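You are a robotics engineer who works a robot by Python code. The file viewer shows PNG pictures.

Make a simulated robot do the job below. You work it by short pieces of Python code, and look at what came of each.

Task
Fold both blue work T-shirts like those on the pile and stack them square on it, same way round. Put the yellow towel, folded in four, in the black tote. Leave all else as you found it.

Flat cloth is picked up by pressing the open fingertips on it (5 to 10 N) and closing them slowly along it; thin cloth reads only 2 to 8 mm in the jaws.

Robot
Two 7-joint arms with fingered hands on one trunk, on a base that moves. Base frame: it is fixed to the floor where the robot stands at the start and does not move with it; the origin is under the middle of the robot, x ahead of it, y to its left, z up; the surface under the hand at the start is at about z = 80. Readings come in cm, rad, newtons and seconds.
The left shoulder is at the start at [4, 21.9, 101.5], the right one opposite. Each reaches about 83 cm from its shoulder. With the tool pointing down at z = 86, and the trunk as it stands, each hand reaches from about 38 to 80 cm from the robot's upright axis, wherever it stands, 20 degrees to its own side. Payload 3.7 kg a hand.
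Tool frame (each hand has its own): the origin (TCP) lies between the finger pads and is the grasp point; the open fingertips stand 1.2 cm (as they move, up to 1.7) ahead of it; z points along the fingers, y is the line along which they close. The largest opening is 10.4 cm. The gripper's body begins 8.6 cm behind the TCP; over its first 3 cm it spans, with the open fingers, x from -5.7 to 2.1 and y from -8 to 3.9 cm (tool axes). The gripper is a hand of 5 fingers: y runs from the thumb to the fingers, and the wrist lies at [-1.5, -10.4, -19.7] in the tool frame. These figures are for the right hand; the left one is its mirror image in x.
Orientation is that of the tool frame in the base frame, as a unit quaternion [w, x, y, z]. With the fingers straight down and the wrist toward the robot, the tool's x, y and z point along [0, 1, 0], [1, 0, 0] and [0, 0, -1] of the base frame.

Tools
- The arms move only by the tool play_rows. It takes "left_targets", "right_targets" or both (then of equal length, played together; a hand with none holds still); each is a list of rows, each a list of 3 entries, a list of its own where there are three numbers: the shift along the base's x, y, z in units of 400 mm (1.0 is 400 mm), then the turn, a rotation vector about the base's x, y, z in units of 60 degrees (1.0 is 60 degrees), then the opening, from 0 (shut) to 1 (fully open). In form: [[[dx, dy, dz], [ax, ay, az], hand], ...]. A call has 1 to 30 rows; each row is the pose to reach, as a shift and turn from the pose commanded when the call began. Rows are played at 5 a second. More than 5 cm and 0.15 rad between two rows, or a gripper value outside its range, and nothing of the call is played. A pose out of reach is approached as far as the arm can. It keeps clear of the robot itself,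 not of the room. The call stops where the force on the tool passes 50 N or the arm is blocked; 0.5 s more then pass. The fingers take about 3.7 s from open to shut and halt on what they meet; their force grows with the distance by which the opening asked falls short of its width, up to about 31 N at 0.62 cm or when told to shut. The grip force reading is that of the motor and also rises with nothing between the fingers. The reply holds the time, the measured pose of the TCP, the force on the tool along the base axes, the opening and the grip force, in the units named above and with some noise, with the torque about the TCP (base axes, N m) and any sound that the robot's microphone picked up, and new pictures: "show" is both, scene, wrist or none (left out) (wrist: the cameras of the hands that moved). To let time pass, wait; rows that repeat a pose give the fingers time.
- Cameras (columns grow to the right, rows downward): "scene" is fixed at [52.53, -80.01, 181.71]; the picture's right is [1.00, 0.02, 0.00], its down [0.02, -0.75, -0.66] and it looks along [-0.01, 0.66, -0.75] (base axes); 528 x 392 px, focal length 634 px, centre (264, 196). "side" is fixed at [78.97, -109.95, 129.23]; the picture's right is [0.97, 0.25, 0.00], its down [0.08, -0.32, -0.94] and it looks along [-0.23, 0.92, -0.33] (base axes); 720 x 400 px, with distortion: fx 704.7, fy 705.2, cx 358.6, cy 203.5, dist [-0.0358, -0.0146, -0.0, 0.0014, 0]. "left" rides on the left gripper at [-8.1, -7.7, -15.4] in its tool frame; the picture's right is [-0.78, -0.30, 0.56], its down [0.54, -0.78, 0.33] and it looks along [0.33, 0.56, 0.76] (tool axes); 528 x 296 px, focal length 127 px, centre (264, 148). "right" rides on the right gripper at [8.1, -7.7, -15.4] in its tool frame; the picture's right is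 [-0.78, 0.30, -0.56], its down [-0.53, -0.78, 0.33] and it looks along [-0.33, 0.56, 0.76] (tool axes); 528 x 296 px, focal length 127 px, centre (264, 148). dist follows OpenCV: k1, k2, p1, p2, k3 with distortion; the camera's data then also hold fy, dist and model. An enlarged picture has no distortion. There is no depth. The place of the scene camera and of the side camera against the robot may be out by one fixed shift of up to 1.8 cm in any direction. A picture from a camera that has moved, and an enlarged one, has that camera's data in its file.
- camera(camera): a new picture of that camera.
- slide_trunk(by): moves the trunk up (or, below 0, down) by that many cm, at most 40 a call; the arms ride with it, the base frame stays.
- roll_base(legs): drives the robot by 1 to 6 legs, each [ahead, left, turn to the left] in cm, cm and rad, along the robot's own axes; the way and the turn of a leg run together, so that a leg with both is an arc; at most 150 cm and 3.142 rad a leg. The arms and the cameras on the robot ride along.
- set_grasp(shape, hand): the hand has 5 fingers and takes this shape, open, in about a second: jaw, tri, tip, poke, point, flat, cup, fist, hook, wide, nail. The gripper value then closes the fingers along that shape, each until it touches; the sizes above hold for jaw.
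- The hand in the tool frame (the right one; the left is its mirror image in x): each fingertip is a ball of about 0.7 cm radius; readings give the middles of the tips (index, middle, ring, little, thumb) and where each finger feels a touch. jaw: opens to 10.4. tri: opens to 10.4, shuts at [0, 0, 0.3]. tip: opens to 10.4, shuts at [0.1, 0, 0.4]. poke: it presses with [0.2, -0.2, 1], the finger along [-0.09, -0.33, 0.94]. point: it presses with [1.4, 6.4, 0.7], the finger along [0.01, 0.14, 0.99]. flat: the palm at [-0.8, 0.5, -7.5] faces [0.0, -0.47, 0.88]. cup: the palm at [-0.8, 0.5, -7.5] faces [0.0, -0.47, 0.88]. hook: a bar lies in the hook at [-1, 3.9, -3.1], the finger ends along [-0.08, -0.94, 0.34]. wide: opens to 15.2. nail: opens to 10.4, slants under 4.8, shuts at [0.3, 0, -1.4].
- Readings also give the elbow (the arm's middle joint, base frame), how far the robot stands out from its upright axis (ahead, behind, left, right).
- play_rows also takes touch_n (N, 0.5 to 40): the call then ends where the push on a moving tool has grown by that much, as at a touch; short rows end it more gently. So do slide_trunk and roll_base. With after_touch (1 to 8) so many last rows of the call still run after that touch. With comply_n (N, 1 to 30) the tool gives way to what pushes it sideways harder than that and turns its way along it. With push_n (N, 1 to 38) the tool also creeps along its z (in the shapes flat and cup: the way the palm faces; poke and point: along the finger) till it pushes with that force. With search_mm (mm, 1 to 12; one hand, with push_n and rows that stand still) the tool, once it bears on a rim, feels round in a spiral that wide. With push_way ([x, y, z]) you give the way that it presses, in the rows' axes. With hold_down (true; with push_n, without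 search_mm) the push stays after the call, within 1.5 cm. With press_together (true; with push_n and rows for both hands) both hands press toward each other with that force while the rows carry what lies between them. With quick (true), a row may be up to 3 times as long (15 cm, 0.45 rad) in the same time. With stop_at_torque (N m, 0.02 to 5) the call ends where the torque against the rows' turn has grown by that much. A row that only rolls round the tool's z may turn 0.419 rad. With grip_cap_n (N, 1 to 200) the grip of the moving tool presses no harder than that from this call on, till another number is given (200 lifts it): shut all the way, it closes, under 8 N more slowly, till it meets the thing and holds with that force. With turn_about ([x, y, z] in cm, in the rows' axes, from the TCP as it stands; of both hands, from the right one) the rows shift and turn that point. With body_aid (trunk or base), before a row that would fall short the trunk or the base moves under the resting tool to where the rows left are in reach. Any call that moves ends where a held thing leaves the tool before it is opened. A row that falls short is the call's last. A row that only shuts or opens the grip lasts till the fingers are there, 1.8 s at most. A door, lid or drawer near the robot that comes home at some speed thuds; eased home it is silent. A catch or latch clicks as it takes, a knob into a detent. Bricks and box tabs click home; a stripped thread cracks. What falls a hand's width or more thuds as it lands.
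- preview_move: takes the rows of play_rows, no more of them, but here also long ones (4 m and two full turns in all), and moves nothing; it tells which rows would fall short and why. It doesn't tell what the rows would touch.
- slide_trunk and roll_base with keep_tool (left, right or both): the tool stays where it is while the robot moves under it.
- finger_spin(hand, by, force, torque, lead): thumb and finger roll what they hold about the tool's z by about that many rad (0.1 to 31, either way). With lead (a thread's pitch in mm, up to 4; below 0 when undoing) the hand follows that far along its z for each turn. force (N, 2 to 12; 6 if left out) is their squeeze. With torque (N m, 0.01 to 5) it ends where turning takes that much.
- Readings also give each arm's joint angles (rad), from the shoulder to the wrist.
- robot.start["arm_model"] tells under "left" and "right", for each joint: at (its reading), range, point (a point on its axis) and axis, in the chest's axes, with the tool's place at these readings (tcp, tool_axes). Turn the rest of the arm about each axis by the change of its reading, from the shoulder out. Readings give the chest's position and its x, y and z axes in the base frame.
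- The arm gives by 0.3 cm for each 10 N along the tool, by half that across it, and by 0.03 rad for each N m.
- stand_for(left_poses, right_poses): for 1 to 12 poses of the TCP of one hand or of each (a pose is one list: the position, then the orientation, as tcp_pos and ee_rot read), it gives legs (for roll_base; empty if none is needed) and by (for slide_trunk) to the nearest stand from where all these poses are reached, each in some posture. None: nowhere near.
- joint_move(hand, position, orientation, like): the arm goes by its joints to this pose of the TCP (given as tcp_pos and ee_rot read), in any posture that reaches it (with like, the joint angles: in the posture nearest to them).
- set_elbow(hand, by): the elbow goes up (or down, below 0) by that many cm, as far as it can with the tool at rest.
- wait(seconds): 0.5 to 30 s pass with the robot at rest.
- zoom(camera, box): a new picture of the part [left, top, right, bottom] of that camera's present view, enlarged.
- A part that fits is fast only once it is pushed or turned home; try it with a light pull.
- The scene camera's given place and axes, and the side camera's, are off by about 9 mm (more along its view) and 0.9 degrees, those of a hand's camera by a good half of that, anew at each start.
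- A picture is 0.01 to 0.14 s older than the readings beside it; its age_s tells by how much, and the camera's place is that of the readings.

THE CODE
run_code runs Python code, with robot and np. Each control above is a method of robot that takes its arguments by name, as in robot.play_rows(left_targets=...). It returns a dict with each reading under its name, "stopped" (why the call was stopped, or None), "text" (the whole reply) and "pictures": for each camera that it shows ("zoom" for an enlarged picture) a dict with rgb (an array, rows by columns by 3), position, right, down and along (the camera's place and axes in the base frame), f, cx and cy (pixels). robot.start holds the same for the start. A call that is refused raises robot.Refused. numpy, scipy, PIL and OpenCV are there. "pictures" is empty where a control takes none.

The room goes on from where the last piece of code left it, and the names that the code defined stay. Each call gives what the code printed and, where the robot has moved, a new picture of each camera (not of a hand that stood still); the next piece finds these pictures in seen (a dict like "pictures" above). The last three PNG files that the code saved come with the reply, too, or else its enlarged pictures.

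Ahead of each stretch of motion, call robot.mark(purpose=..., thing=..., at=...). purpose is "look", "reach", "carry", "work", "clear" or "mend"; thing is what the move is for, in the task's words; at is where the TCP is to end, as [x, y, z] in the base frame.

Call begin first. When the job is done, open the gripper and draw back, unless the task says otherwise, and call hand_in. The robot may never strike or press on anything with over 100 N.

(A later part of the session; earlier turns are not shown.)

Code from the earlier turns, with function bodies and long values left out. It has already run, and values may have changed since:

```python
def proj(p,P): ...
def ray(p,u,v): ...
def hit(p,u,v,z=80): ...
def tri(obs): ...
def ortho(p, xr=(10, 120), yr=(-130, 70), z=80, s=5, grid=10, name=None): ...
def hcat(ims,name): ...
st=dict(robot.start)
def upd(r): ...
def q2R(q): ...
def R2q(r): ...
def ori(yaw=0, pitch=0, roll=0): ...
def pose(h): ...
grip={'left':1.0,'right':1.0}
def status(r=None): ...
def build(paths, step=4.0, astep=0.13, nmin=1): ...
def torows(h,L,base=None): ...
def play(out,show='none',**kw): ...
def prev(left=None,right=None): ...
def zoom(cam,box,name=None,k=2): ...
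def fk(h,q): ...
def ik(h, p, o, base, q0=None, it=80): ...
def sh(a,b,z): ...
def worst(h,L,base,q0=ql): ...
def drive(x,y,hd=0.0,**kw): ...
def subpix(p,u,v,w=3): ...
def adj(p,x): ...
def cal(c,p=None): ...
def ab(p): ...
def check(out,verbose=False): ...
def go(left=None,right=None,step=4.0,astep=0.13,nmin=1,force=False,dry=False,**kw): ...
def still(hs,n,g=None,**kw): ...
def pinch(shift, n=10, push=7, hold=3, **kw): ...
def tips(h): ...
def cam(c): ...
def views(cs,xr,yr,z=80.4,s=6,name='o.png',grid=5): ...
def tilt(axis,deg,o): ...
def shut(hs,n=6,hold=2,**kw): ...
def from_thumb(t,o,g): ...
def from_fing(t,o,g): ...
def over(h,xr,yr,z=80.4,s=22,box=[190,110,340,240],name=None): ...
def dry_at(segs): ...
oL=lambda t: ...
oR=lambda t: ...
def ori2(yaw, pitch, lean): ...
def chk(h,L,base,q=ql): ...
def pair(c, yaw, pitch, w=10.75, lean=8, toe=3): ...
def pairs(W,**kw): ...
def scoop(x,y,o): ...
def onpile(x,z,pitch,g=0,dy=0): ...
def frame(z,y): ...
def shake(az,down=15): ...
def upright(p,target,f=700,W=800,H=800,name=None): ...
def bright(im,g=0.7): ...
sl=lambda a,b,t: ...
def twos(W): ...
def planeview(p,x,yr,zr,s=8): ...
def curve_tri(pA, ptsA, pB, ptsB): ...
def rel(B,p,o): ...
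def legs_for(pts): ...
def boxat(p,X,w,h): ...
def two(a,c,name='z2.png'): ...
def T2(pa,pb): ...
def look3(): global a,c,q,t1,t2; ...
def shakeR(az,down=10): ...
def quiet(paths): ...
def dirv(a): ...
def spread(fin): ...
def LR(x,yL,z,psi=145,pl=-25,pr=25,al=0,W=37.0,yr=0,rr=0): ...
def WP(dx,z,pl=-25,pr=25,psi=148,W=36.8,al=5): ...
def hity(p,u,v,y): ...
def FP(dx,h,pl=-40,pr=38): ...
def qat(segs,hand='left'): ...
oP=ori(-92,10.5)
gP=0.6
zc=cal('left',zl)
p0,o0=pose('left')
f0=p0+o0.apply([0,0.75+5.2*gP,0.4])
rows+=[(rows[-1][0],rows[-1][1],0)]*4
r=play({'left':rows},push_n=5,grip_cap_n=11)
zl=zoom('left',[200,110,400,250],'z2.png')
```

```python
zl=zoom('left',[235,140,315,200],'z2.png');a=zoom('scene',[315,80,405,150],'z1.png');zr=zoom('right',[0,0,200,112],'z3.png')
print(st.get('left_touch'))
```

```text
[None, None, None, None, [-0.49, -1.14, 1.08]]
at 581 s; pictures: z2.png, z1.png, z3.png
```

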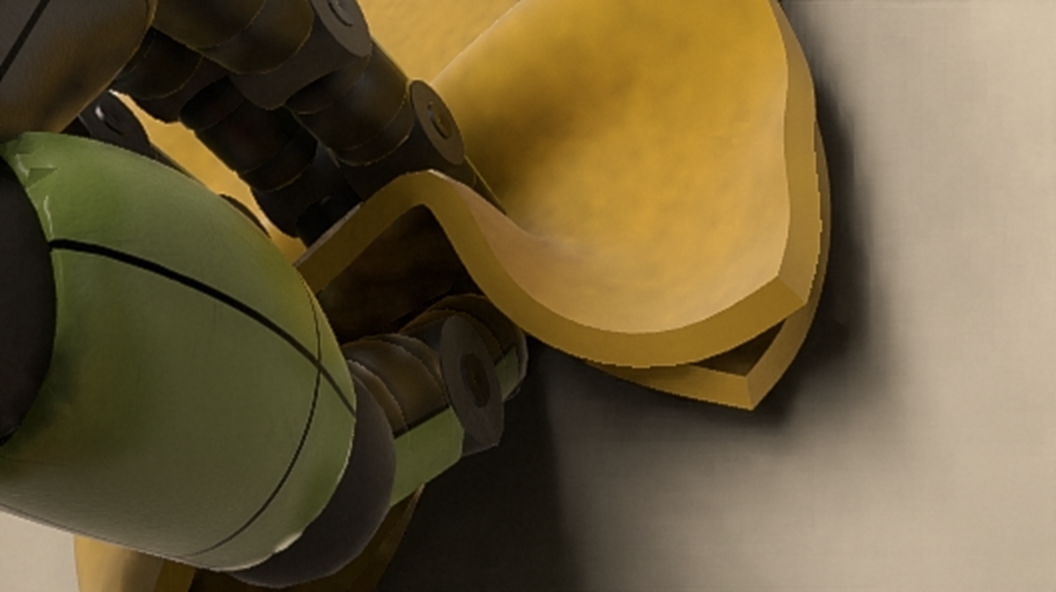

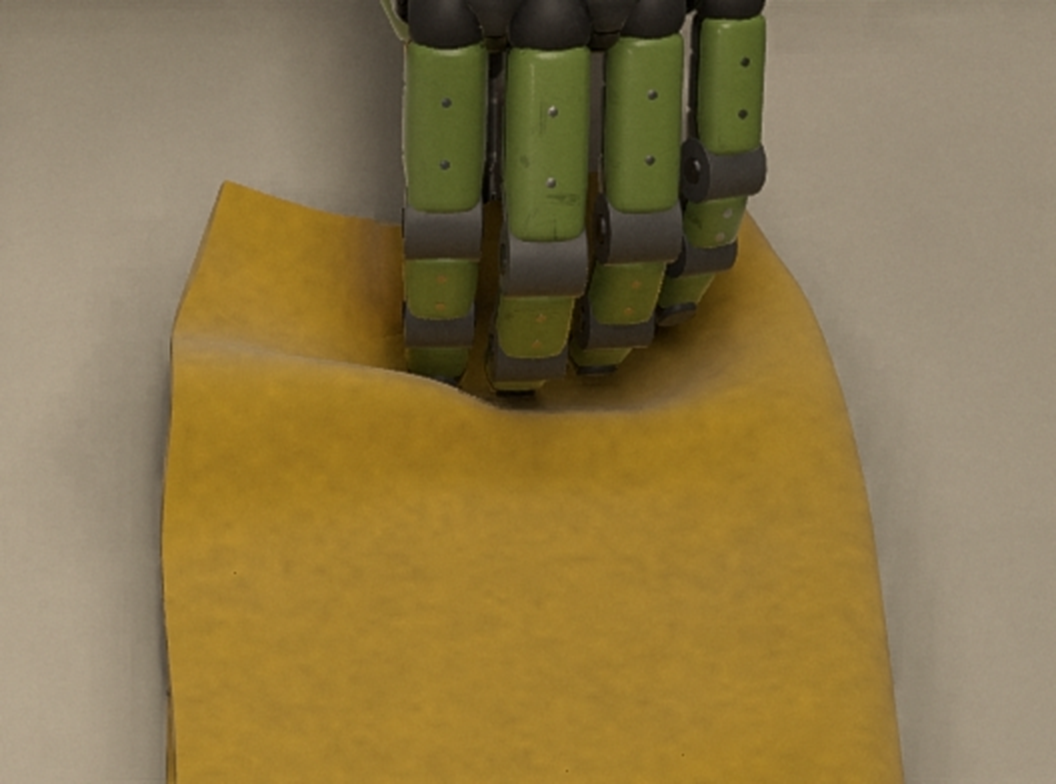

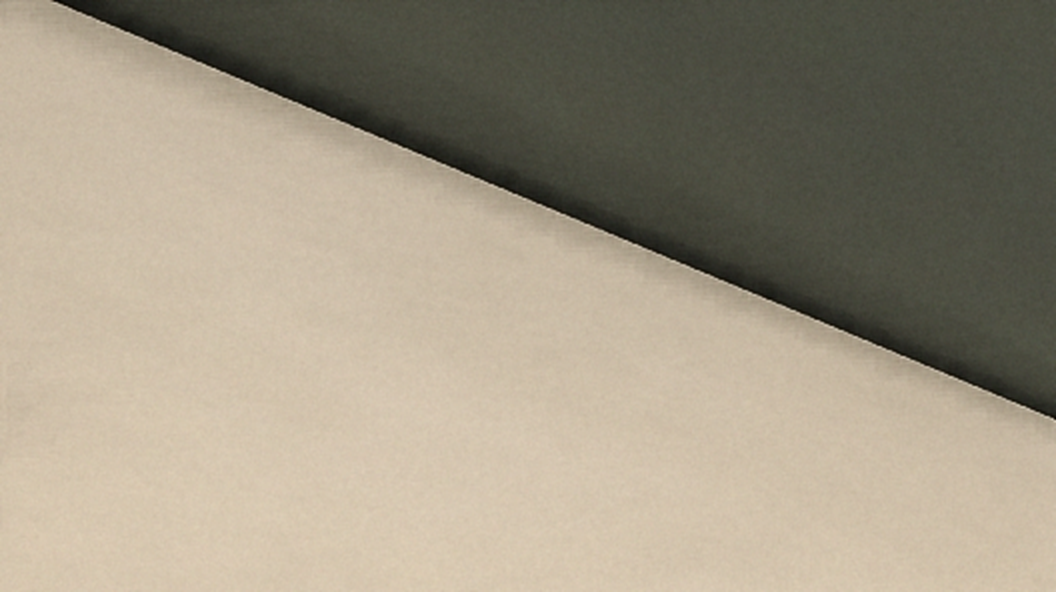

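```python
robot.mark(purpose='work',thing='yellow towel, second fold',at=[71.2,32,89.5])
r=go(left=[([71.3,35.3,84],ori(-92,18),0),([71.2,32,89.5],ori(-92,12),0)],step=1.8);status(r)
zl=zoom('left',[200,110,400,250],'z2.png');b=zoom('side',[440,110,560,230],'z3.png');a=zoom('scene',[300,50,450,170],'z1.png')
```

```text
left [71.2 32.  89.3] yaw/roll/pitch [-92.  -0.  12.] F [0.3, 0.0, -0.6] gap 0.8 gf 10.7 elb [45.2, 51.03, 114.3]
right [ 52.5 -35.8  99.9] yaw/roll/pitch [-29.   0.  12.] F [0.3, -0.3, 0.1] gap 3.18 gf 0.1 elb [16.6, -49.0, 118.9]
base [18.96, 4.93, -0.177] trunk [-43.4, 3.7] t 583.0
at 583 s; pictures: scene, left, side, z2.png, z3.png, z1.png
```

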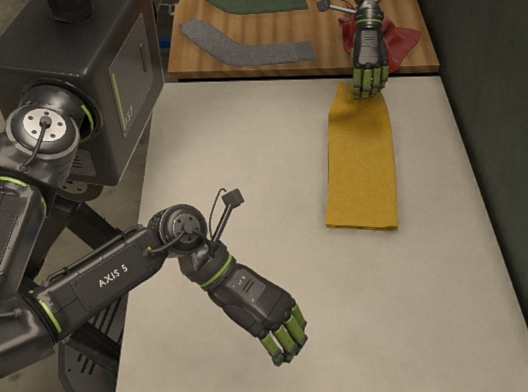

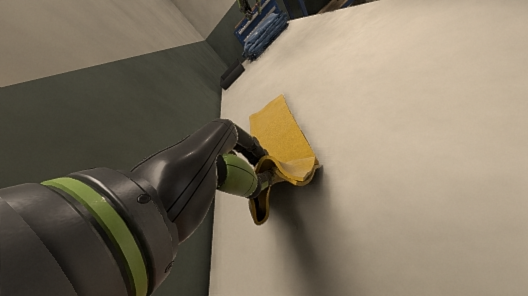

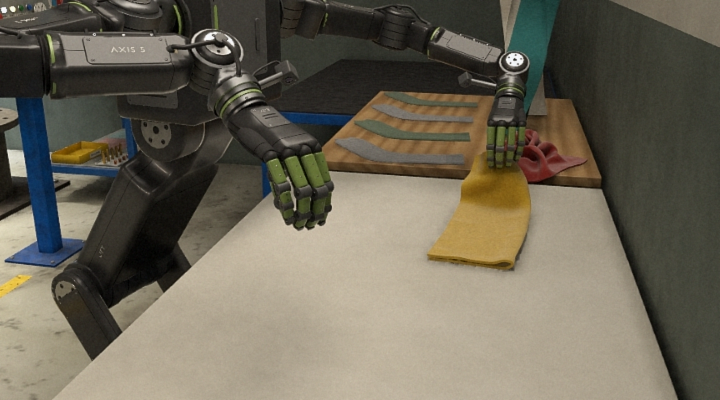

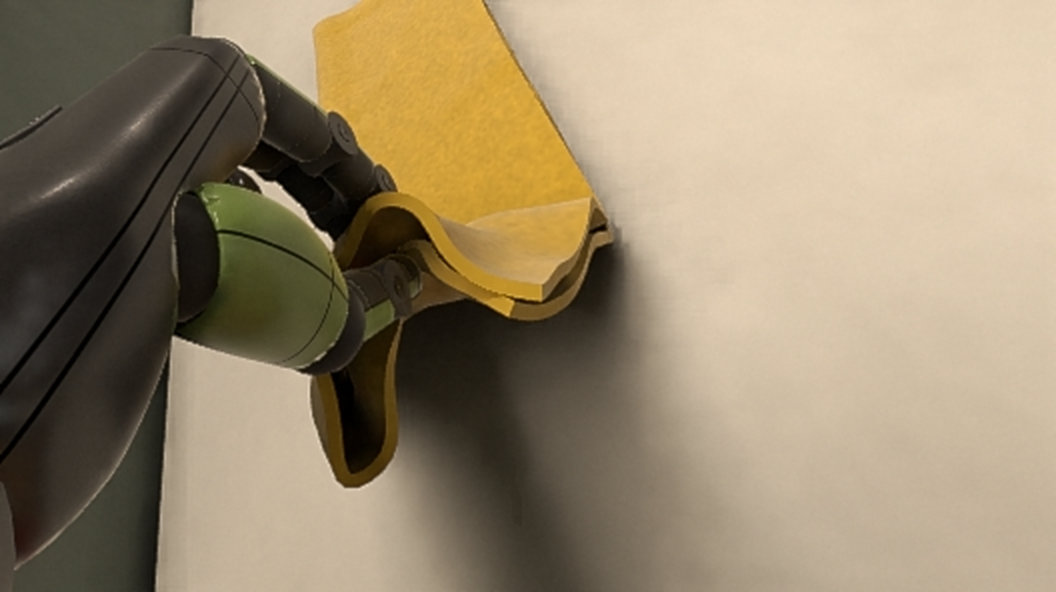

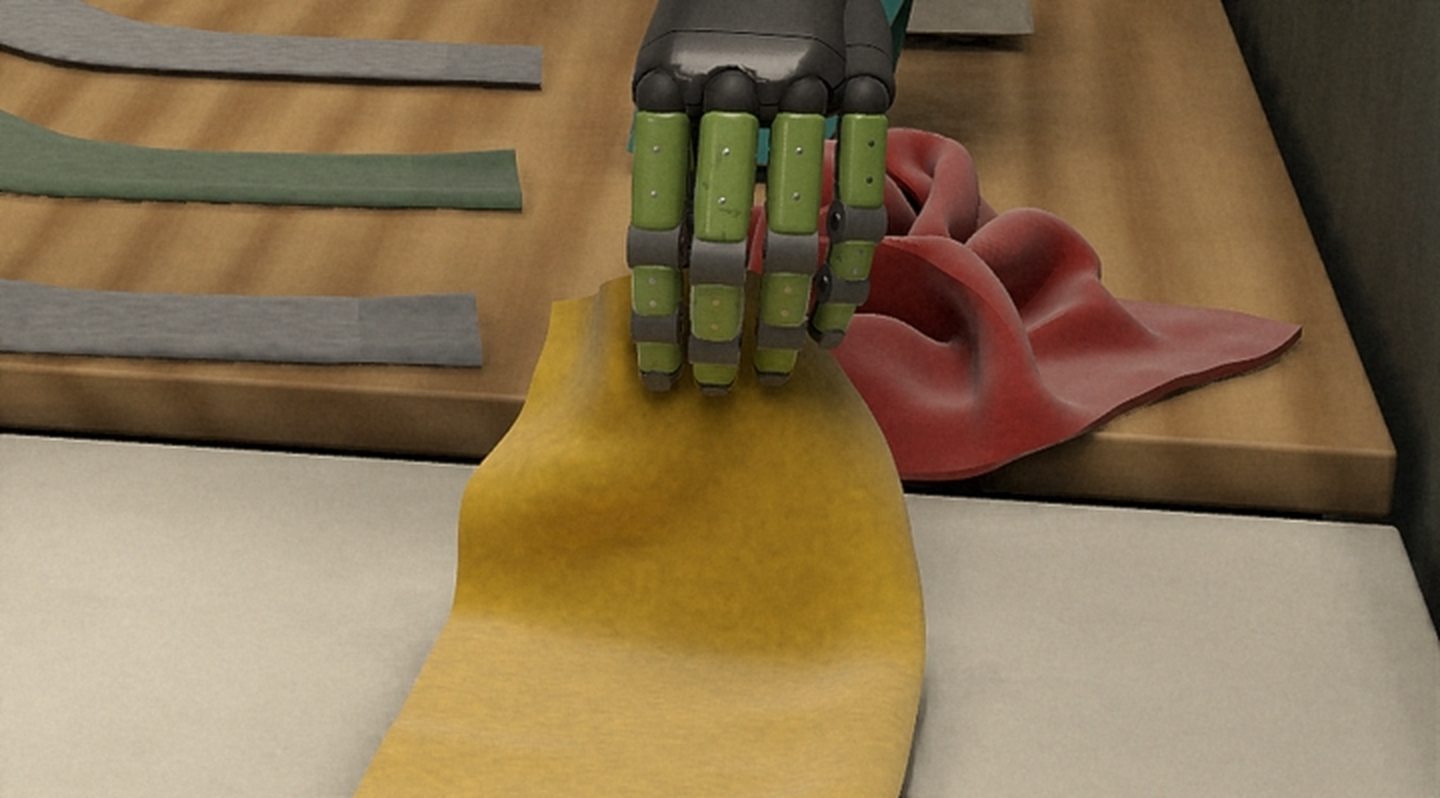

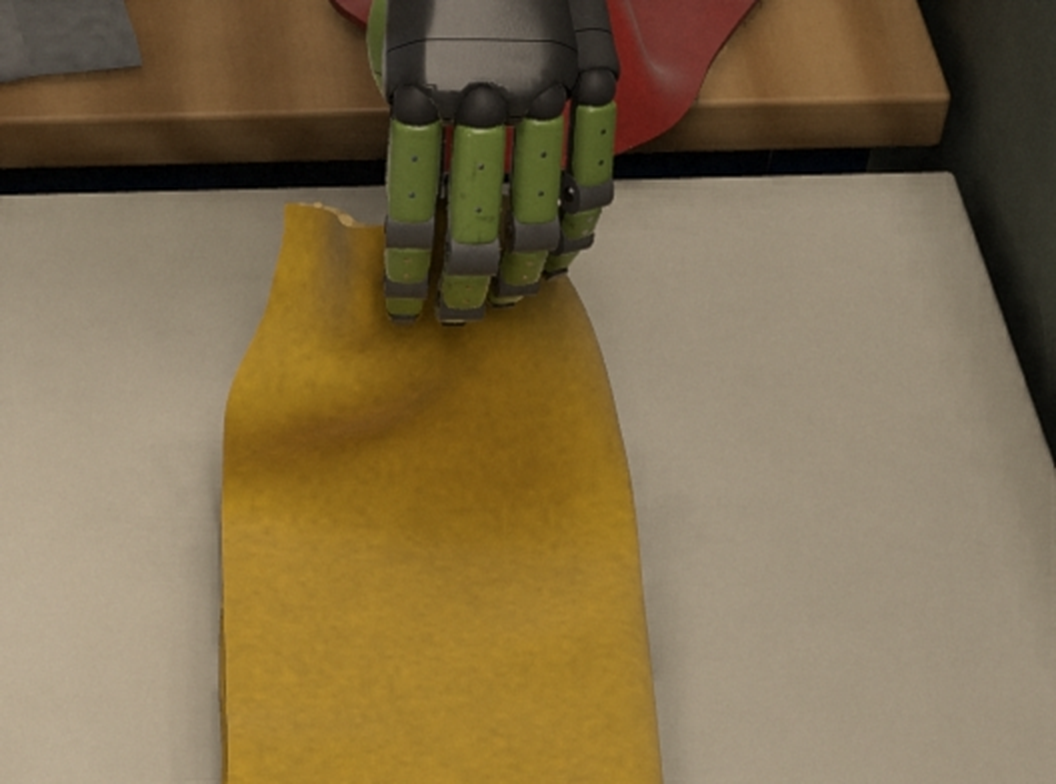

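```python
robot.mark(purpose='work',thing='yellow towel, second fold',at=[70,13.5,96.3])
r=go(left=[([70.9,26,94.8],ori(-92.5,5),0),([70.5,20,97],ori(-93,-6),0),([70.1,13.5,96.3],ori(-93,-18),0)],step=2.5);status(r)
zl=zoom('left',[180,90,420,270],'z2.png');b=zoom('side',[400,110,560,290],'z3.png');a=zoom('scene',[290,90,450,250],'z1.png')
```

```text
left [70.1 13.5 96.3] yaw/roll/pitch [-93.  -0. -18.] F [0.5, 1.4, -0.4] gap 0.66 gf 10.9 elb [54.5, 41.0, 120.01]
right [ 52.5 -35.9  99.9] yaw/roll/pitch [-29.   0.  12.] F [0.6, -0.4, 0.4] gap 3.18 gf 0.0 elb [16.6, -49.0, 118.9]
base [18.96, 4.92, -0.177] trunk [-43.4, 3.7] t 586.0
at 587 s; pictures: scene, left, side, z2.png, z3.png, z1.png
```

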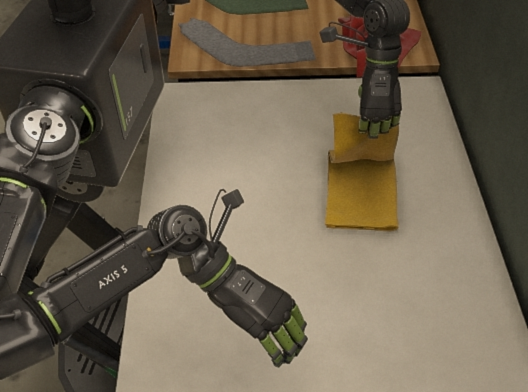

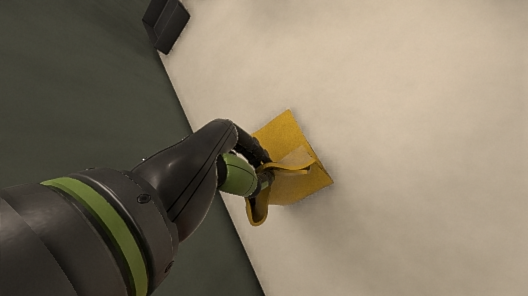

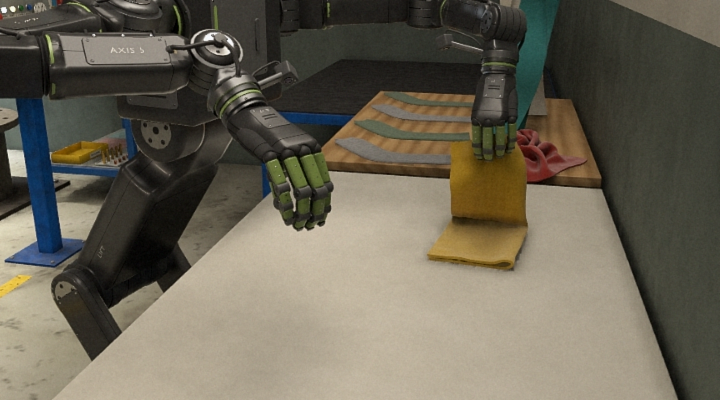

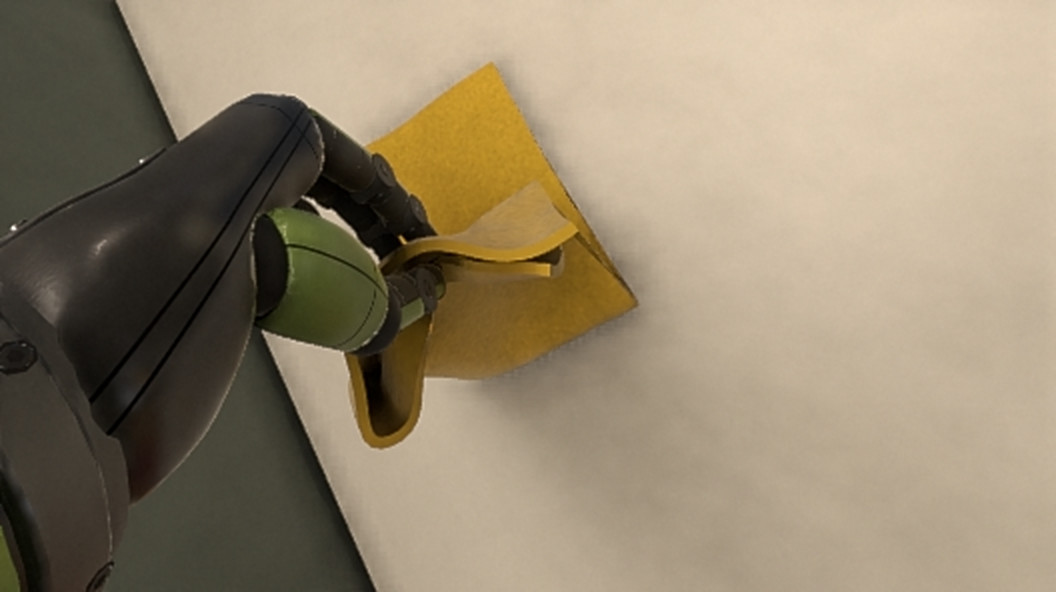

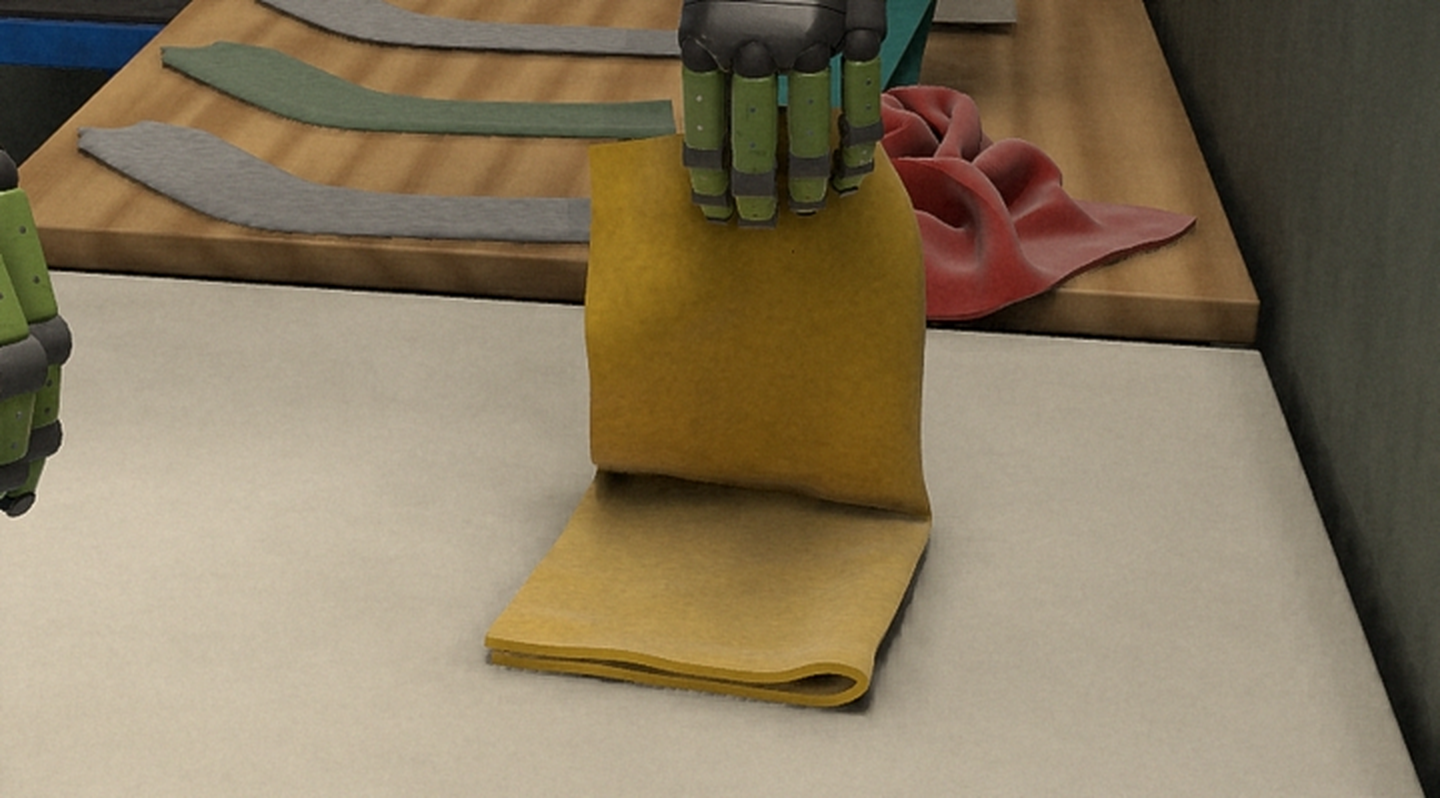

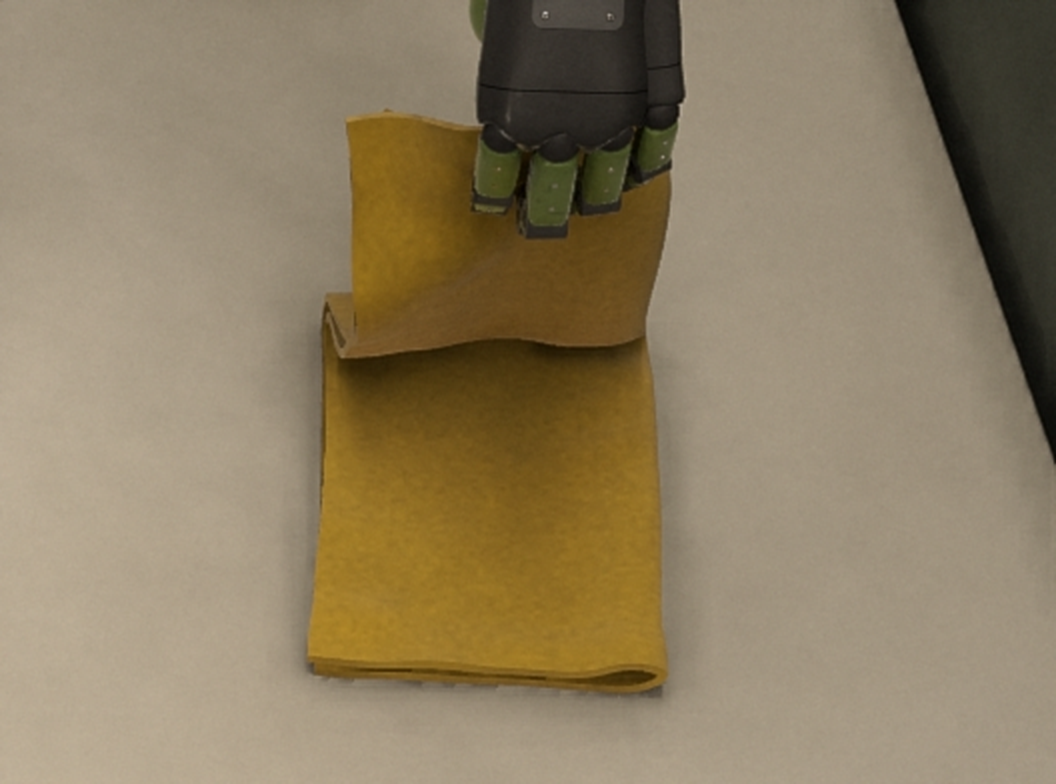

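```python
bc=cal('side',b);ac=cal('scene',a);zc=cal('left',zl)
print('fold near',tri([(ac,327/2,297/2),(zc,636/2,303/2)]),'fold mid',hit(zc,480/2,378/2,81.3))
print('inner crease',hit(bc,598/2,474/2,81.5),hit(bc,928/2,517/2,82.2))
print('end near',hit(zc,492/2,63/2,81.3),hit(ac,311/2,658/2,81.3),'end far',hit(ac,667/2,678/2,81.2))
print('held inner corner',tri([(ac,347/2,120/2),(zc,577/2,229/2),(bc,589/2,146/2)]),'outer',tri([(ac,388/2,110/2),(zc,551/2,270/2)]))
```

```text
fold near (array([64.27773789, 20.67952731, 82.11111649]), [0.04757965575340131, 0.047579655753379586]) fold mid [76.82560333 20.37317013 81.3       ]
inner crease [64.56251783 18.83641284 81.5       ] [78.86944084 15.40901426 82.2       ]
end near [62.31030742  0.45405607 81.3       ] [62.60652063  0.21844001 81.3       ] end far [77.2323023  -0.67564094 81.2       ]
held inner corner (array([63.75395422, 15.47281636, 97.25755067]), [0.11980666106796745, 0.24181915041538, 0.16151088263893776]) outer (array([65.33170491, 16.16181368, 97.27271766]), [0.22559351388936114, 0.22559351388939927])
at 587 s; pictures: none, as the robot has not moved
```

```python
L=[([69.7,8.3,92.7],ori(-93,-26),0),([69.3,4.3,87.6],ori(-93.5,-32),0),([69.2,2.3,83.4],ori(-93.5,-36),0)]
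print(quiet({'left':L+[([69,-3.5,84],ori(-93.5,-36)),([69,-4,90],ori(-93.5,-25))]})[0])
robot.mark(purpose='work',thing='yellow towel, second fold',at=L[-1][0])
r=go(left=L,step=2.5);status(r);print(tips('left'))
zl=zoom('left',[180,90,420,270],'z2.png');b=zoom('side',[400,180,560,290],'z3.png');a=zoom('scene',[300,140,430,250],'z1.png')
```

```text
True
left [69.1  2.3 83.3] yaw/roll/pitch [-93.  -0. -36.] F [1.3, 2.5, 0.1] gap 0.59 gf 10.9 elb [57.89, 24.18, 114.9]
right [ 52.5 -36.   99.9] yaw/roll/pitch [-29.   0.  12.] F [0.3, -0.2, 0.1] gap 3.18 gf 0.0 elb [16.6, -49.0, 118.7]
base [18.96, 4.92, -0.177] trunk [-43.4, 3.7] t 588.8
[[68.50322955  1.77698439 82.56020773]
 [70.13594655  1.78383661 82.47601597]
 [71.85215903  1.77223121 83.0735777 ]
 [73.37923639  0.90214898 83.93141898]
 [69.04160745  3.14091457 83.66797292]]
at 589 s; pictures: scene, left, side, z2.png, z3.png, z1.png
```

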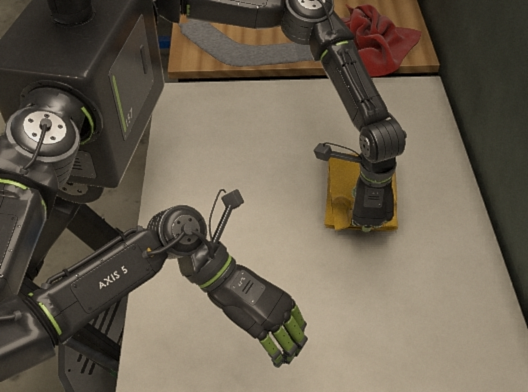

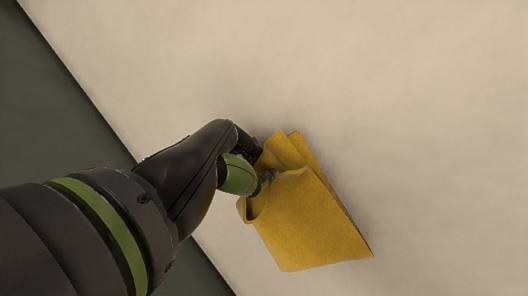

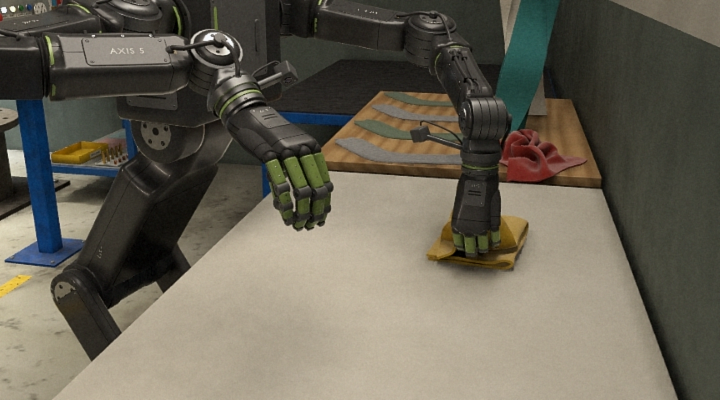

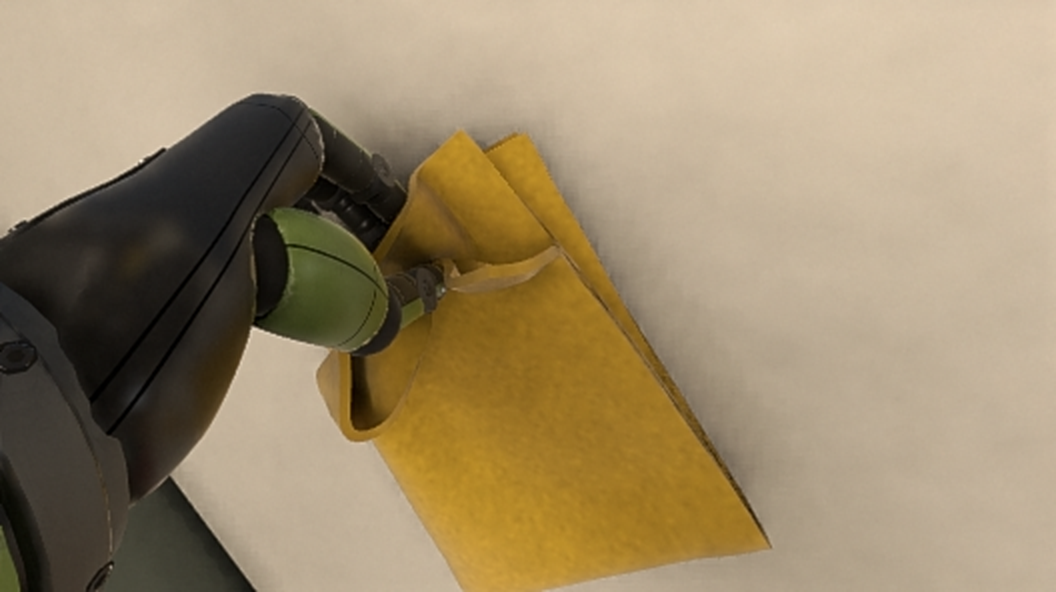

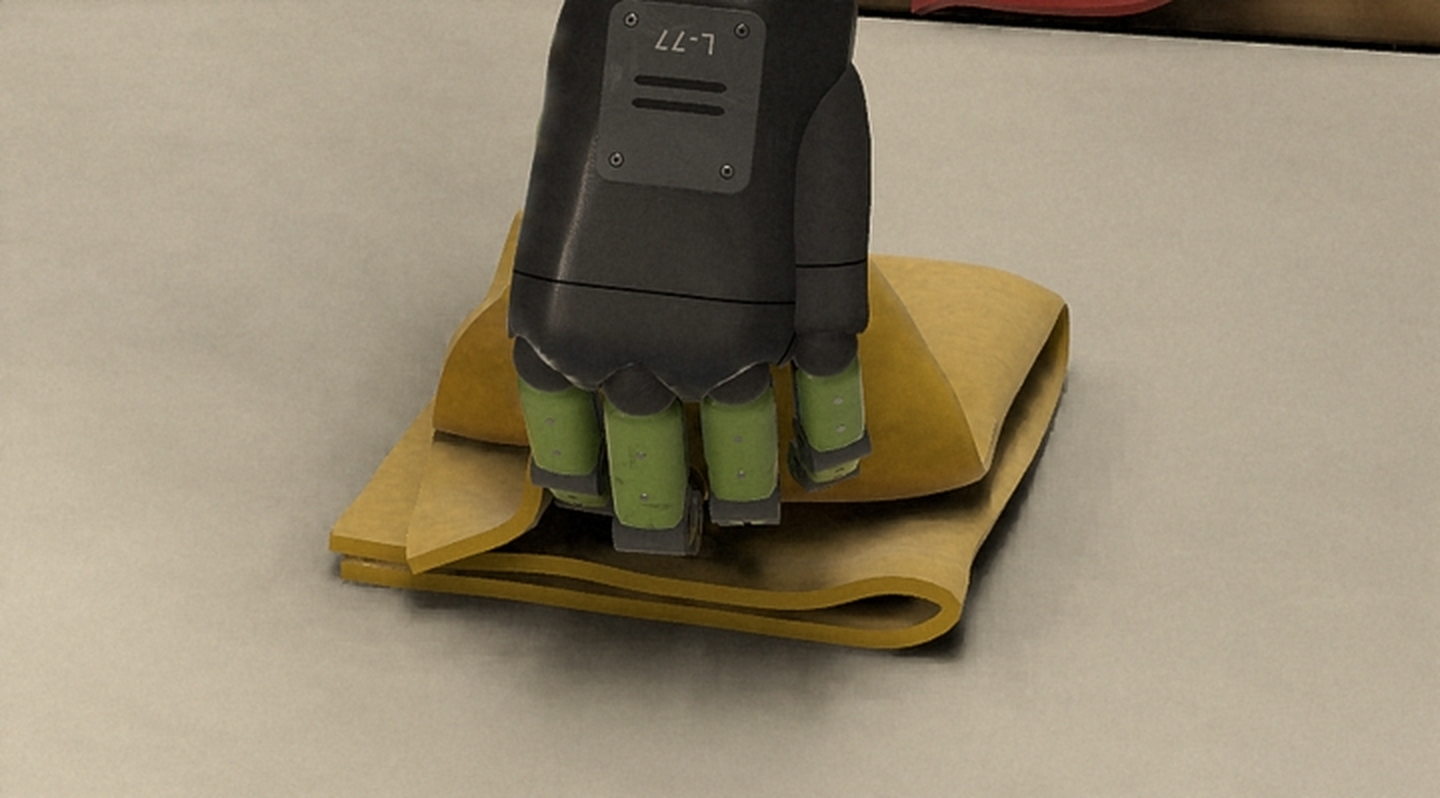

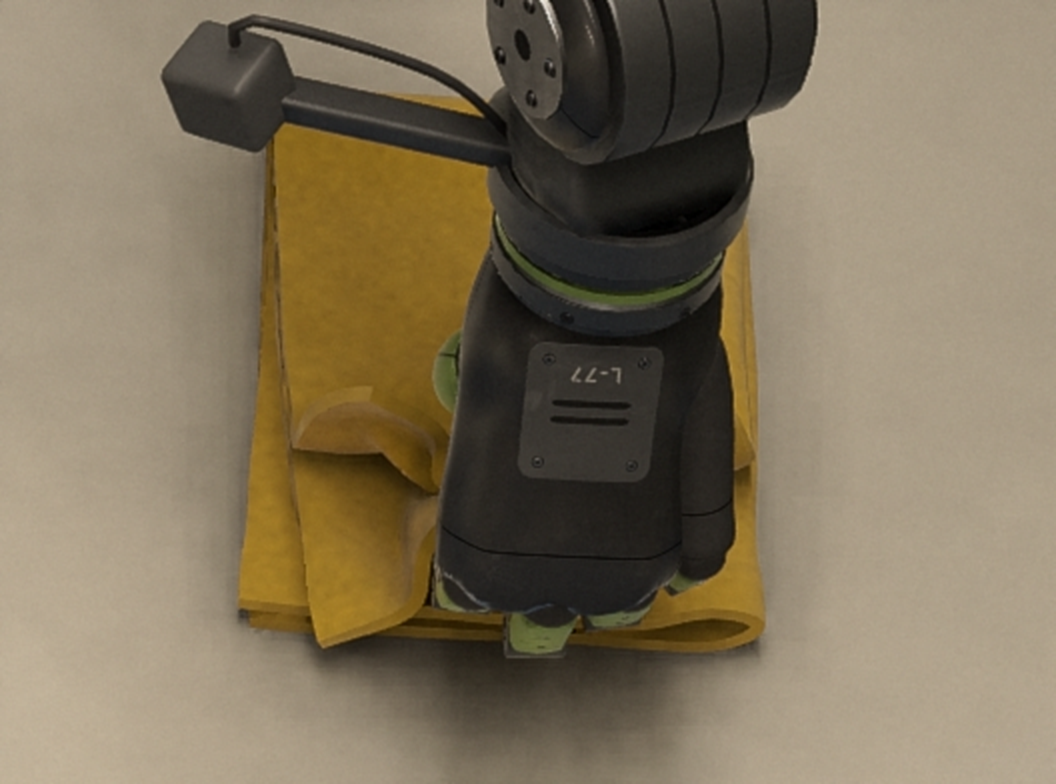

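```python
p0,o0=pose('left');fl=p0+o0.apply([0,0.75+5.2*0.05,0.4])+[-0.6,0,-0.1];print(fl)
g=0.18;grip['left']=0.0
L=[(from_fing(fl,o0,0.05),o0,0.0),(from_fing(fl,o0,g),o0,g),(from_fing(fl+[0,-0.6,0],o0,g),o0,g),(from_fing(fl+[-0.2,-6.5,0],o0,g),o0,g),([68.5,-3.5,90],ori(-93.5,-22),0.3)]
robot.mark(purpose='clear',thing='yellow towel, second fold',at=L[-1][0])
r=go(left=L,step=2.0,nmin=2,grip_cap_n=11);status(r)
zl=zoom('left',[200,110,440,290],'z2.png');b=zoom('side',[400,180,560,290],'z3.png');a=zoom('scene',[300,140,430,250],'z1.png')
```

```text
[68.46979961  1.71919268 82.30285945]
left [68.5 -3.4 90. ] yaw/roll/pitch [-93.   0. -22.] F [0.4, 1.3, -0.1] gap 3.22 gf 0.0 elb [58.18, 25.49, 117.31]
right [ 52.5 -35.9  99.9] yaw/roll/pitch [-29.   0.  12.] F [0.4, -0.2, 0.1] gap 3.18 gf 0.1 elb [16.59, -48.99, 118.78]
base [18.96, 4.92, -0.177] trunk [-43.4, 3.7] t 591.9
at 592 s; pictures: scene, left, side, z2.png, z3.png, z1.png
```

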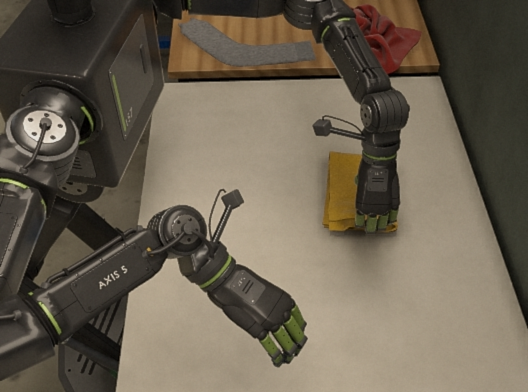

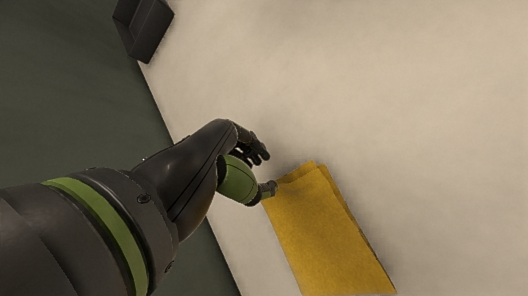

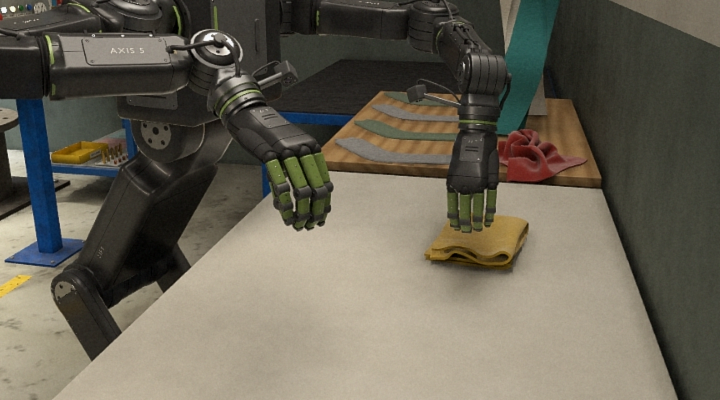

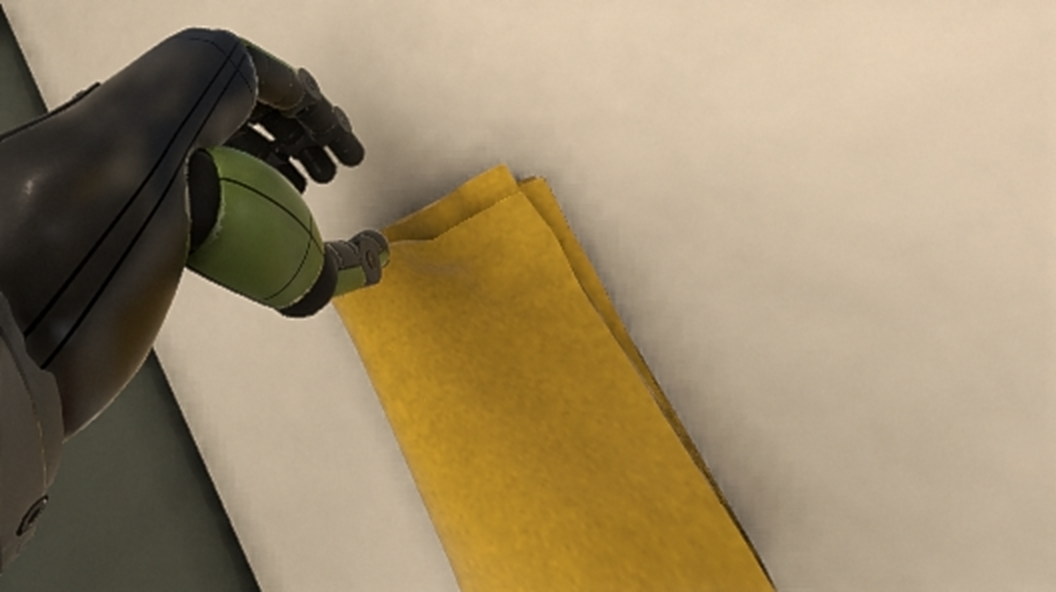

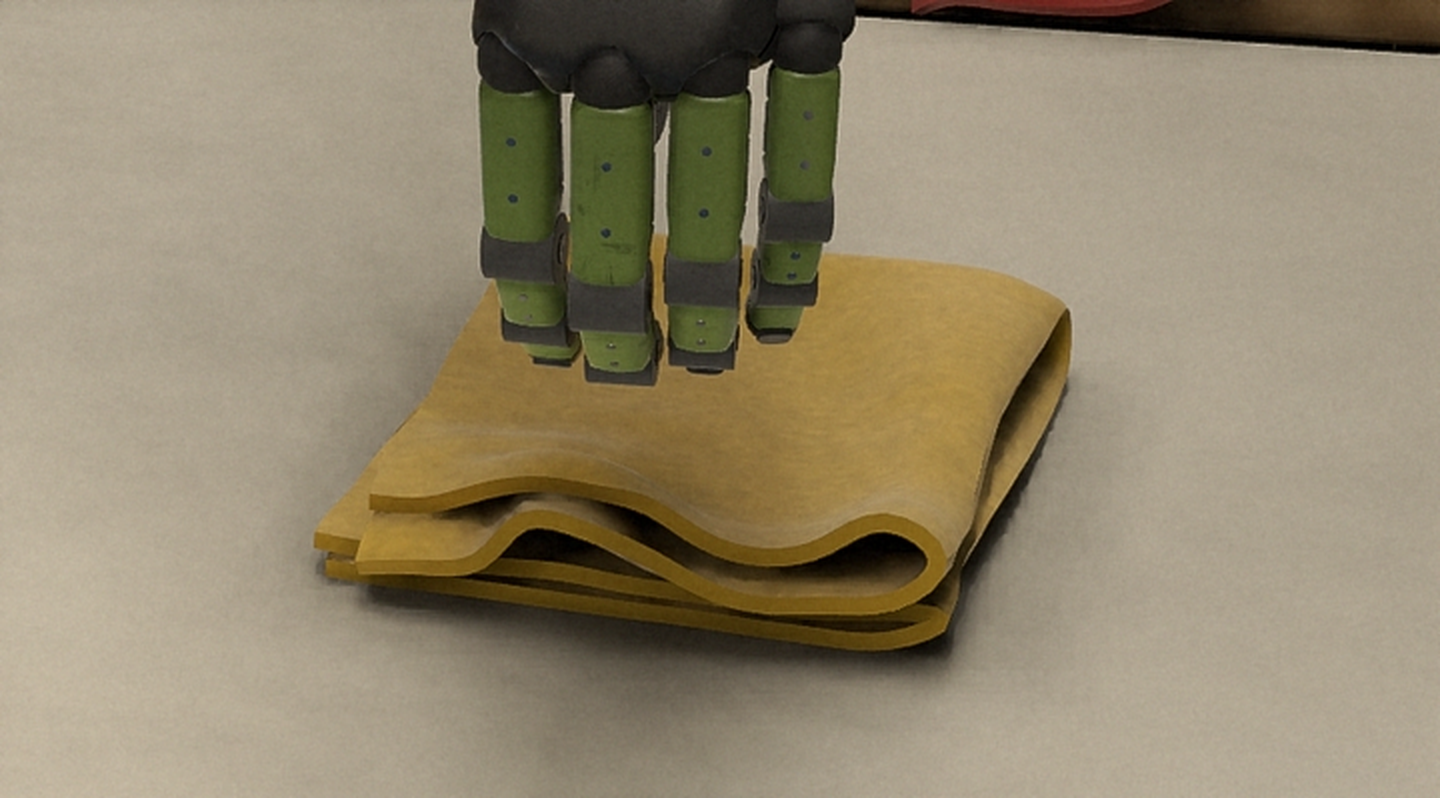

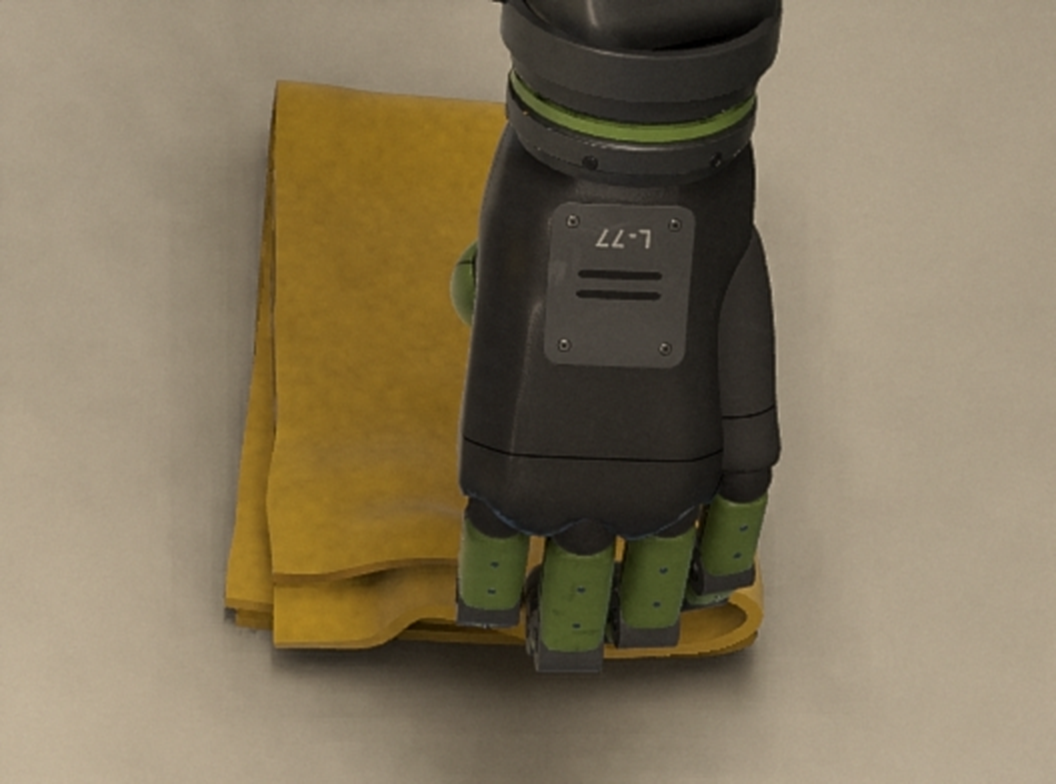

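```python
ps={c:cam(c) for c in('scene','side')}
print('front edge',hit(ps['scene'],156,84),hit(ps['scene'],117,390))
def KT(lean=0): return [([83,-84,102],ori2(-90,40,lean)),([83,-76.5,84],ori2(-90,22,lean)),([83,-73,92],ori2(-90,10,lean))]
for B in ((20,-50,-0.55),(20,-56,-0.55),(20,-60,-0.6),(18,-55,-0.7),(18,-60,-0.7),(18,-55,-0.85),(17,-62,-0.85),(18,-60,-0.7,-8),(18,-56,-0.6,-8)):
    print(B,qat([(B,KT(0))]))
t_=zoom('side',[20,60,300,360],'z3.png')
```

```text
front edge [21.95307439 46.72964006 80.        ] [ 25.62715625 -34.87056589  80.        ]
(20, -50, -0.55) (True, '')
(20, -56, -0.55) (True, '')
(20, -60, -0.6) (True, '')
(18, -55, -0.7) (True, '')
(18, -60, -0.7) (True, '')
(18, -55, -0.85) (True, '')
(17, -62, -0.85) (True, '')
(18, -60, -0.7, -8) (True, '')
(18, -56, -0.6, -8) (True, '')
at 592 s; pictures: scene, side, z3.png
```

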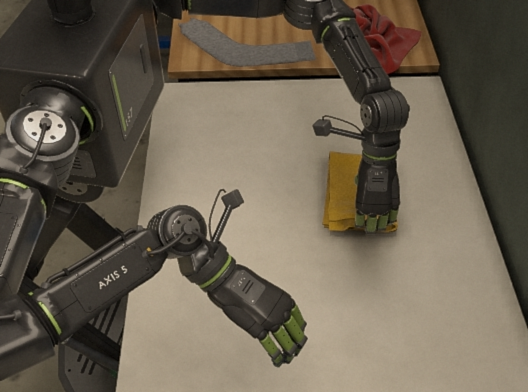

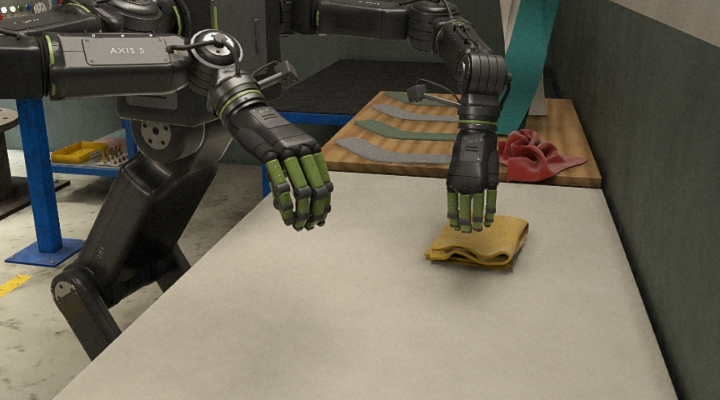

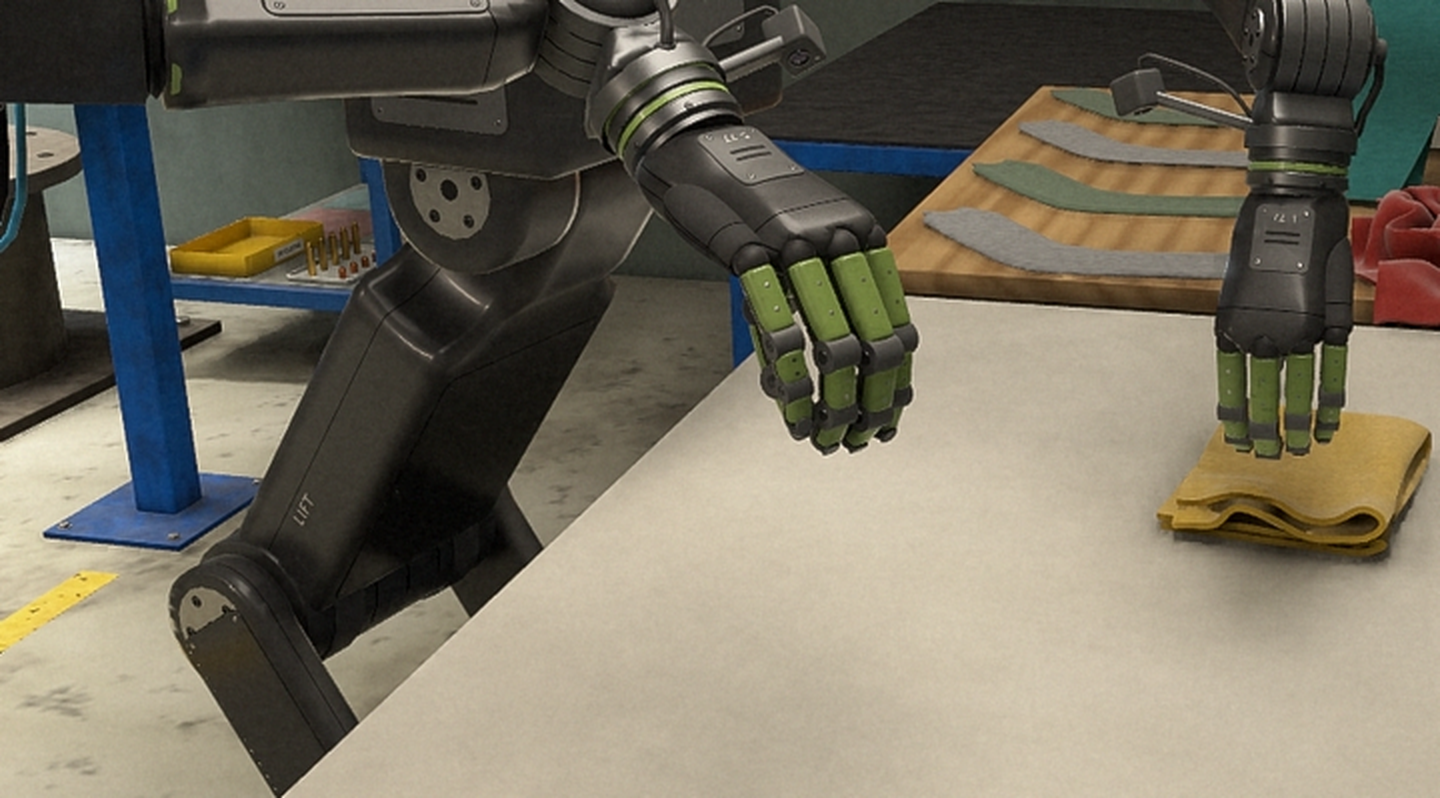

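```python
bc=cal('side',b);ac=cal('scene',a);pl_=cam('left');pr_=cam('right')
print('loop near top',tri([(ac,277/2,82/2),(pl_,396,292)]))
print('loop',hit(ac,500/2,103/2,82.3),hit(bc,900/2,258/2,83.0),hit(bc,1068/2,312/2,82.0))
def hitx(p,u,v,x):
    d=ray(p,u,v);return p['position']+d*(x-p['position'][0])/d[0]
print('room corner',hitx(pr_,378,138,100))
two(pr_,pl_)
zt=zoom('left',[90,0,210,70],'z3.png')
```

```text
loop near top (array([64.13847676, 17.79395762, 84.67044544]), [0.032832482873722486, 0.03283248287371521])
loop [71.3434489 19.3055296 82.3      ] [74.57072711 18.17651964 83.        ] [78.97282281 17.95848333 82.        ]
room corner [ 100.         -239.61414047  106.39958916]
at 592 s; pictures: z2.png, z3.png
```

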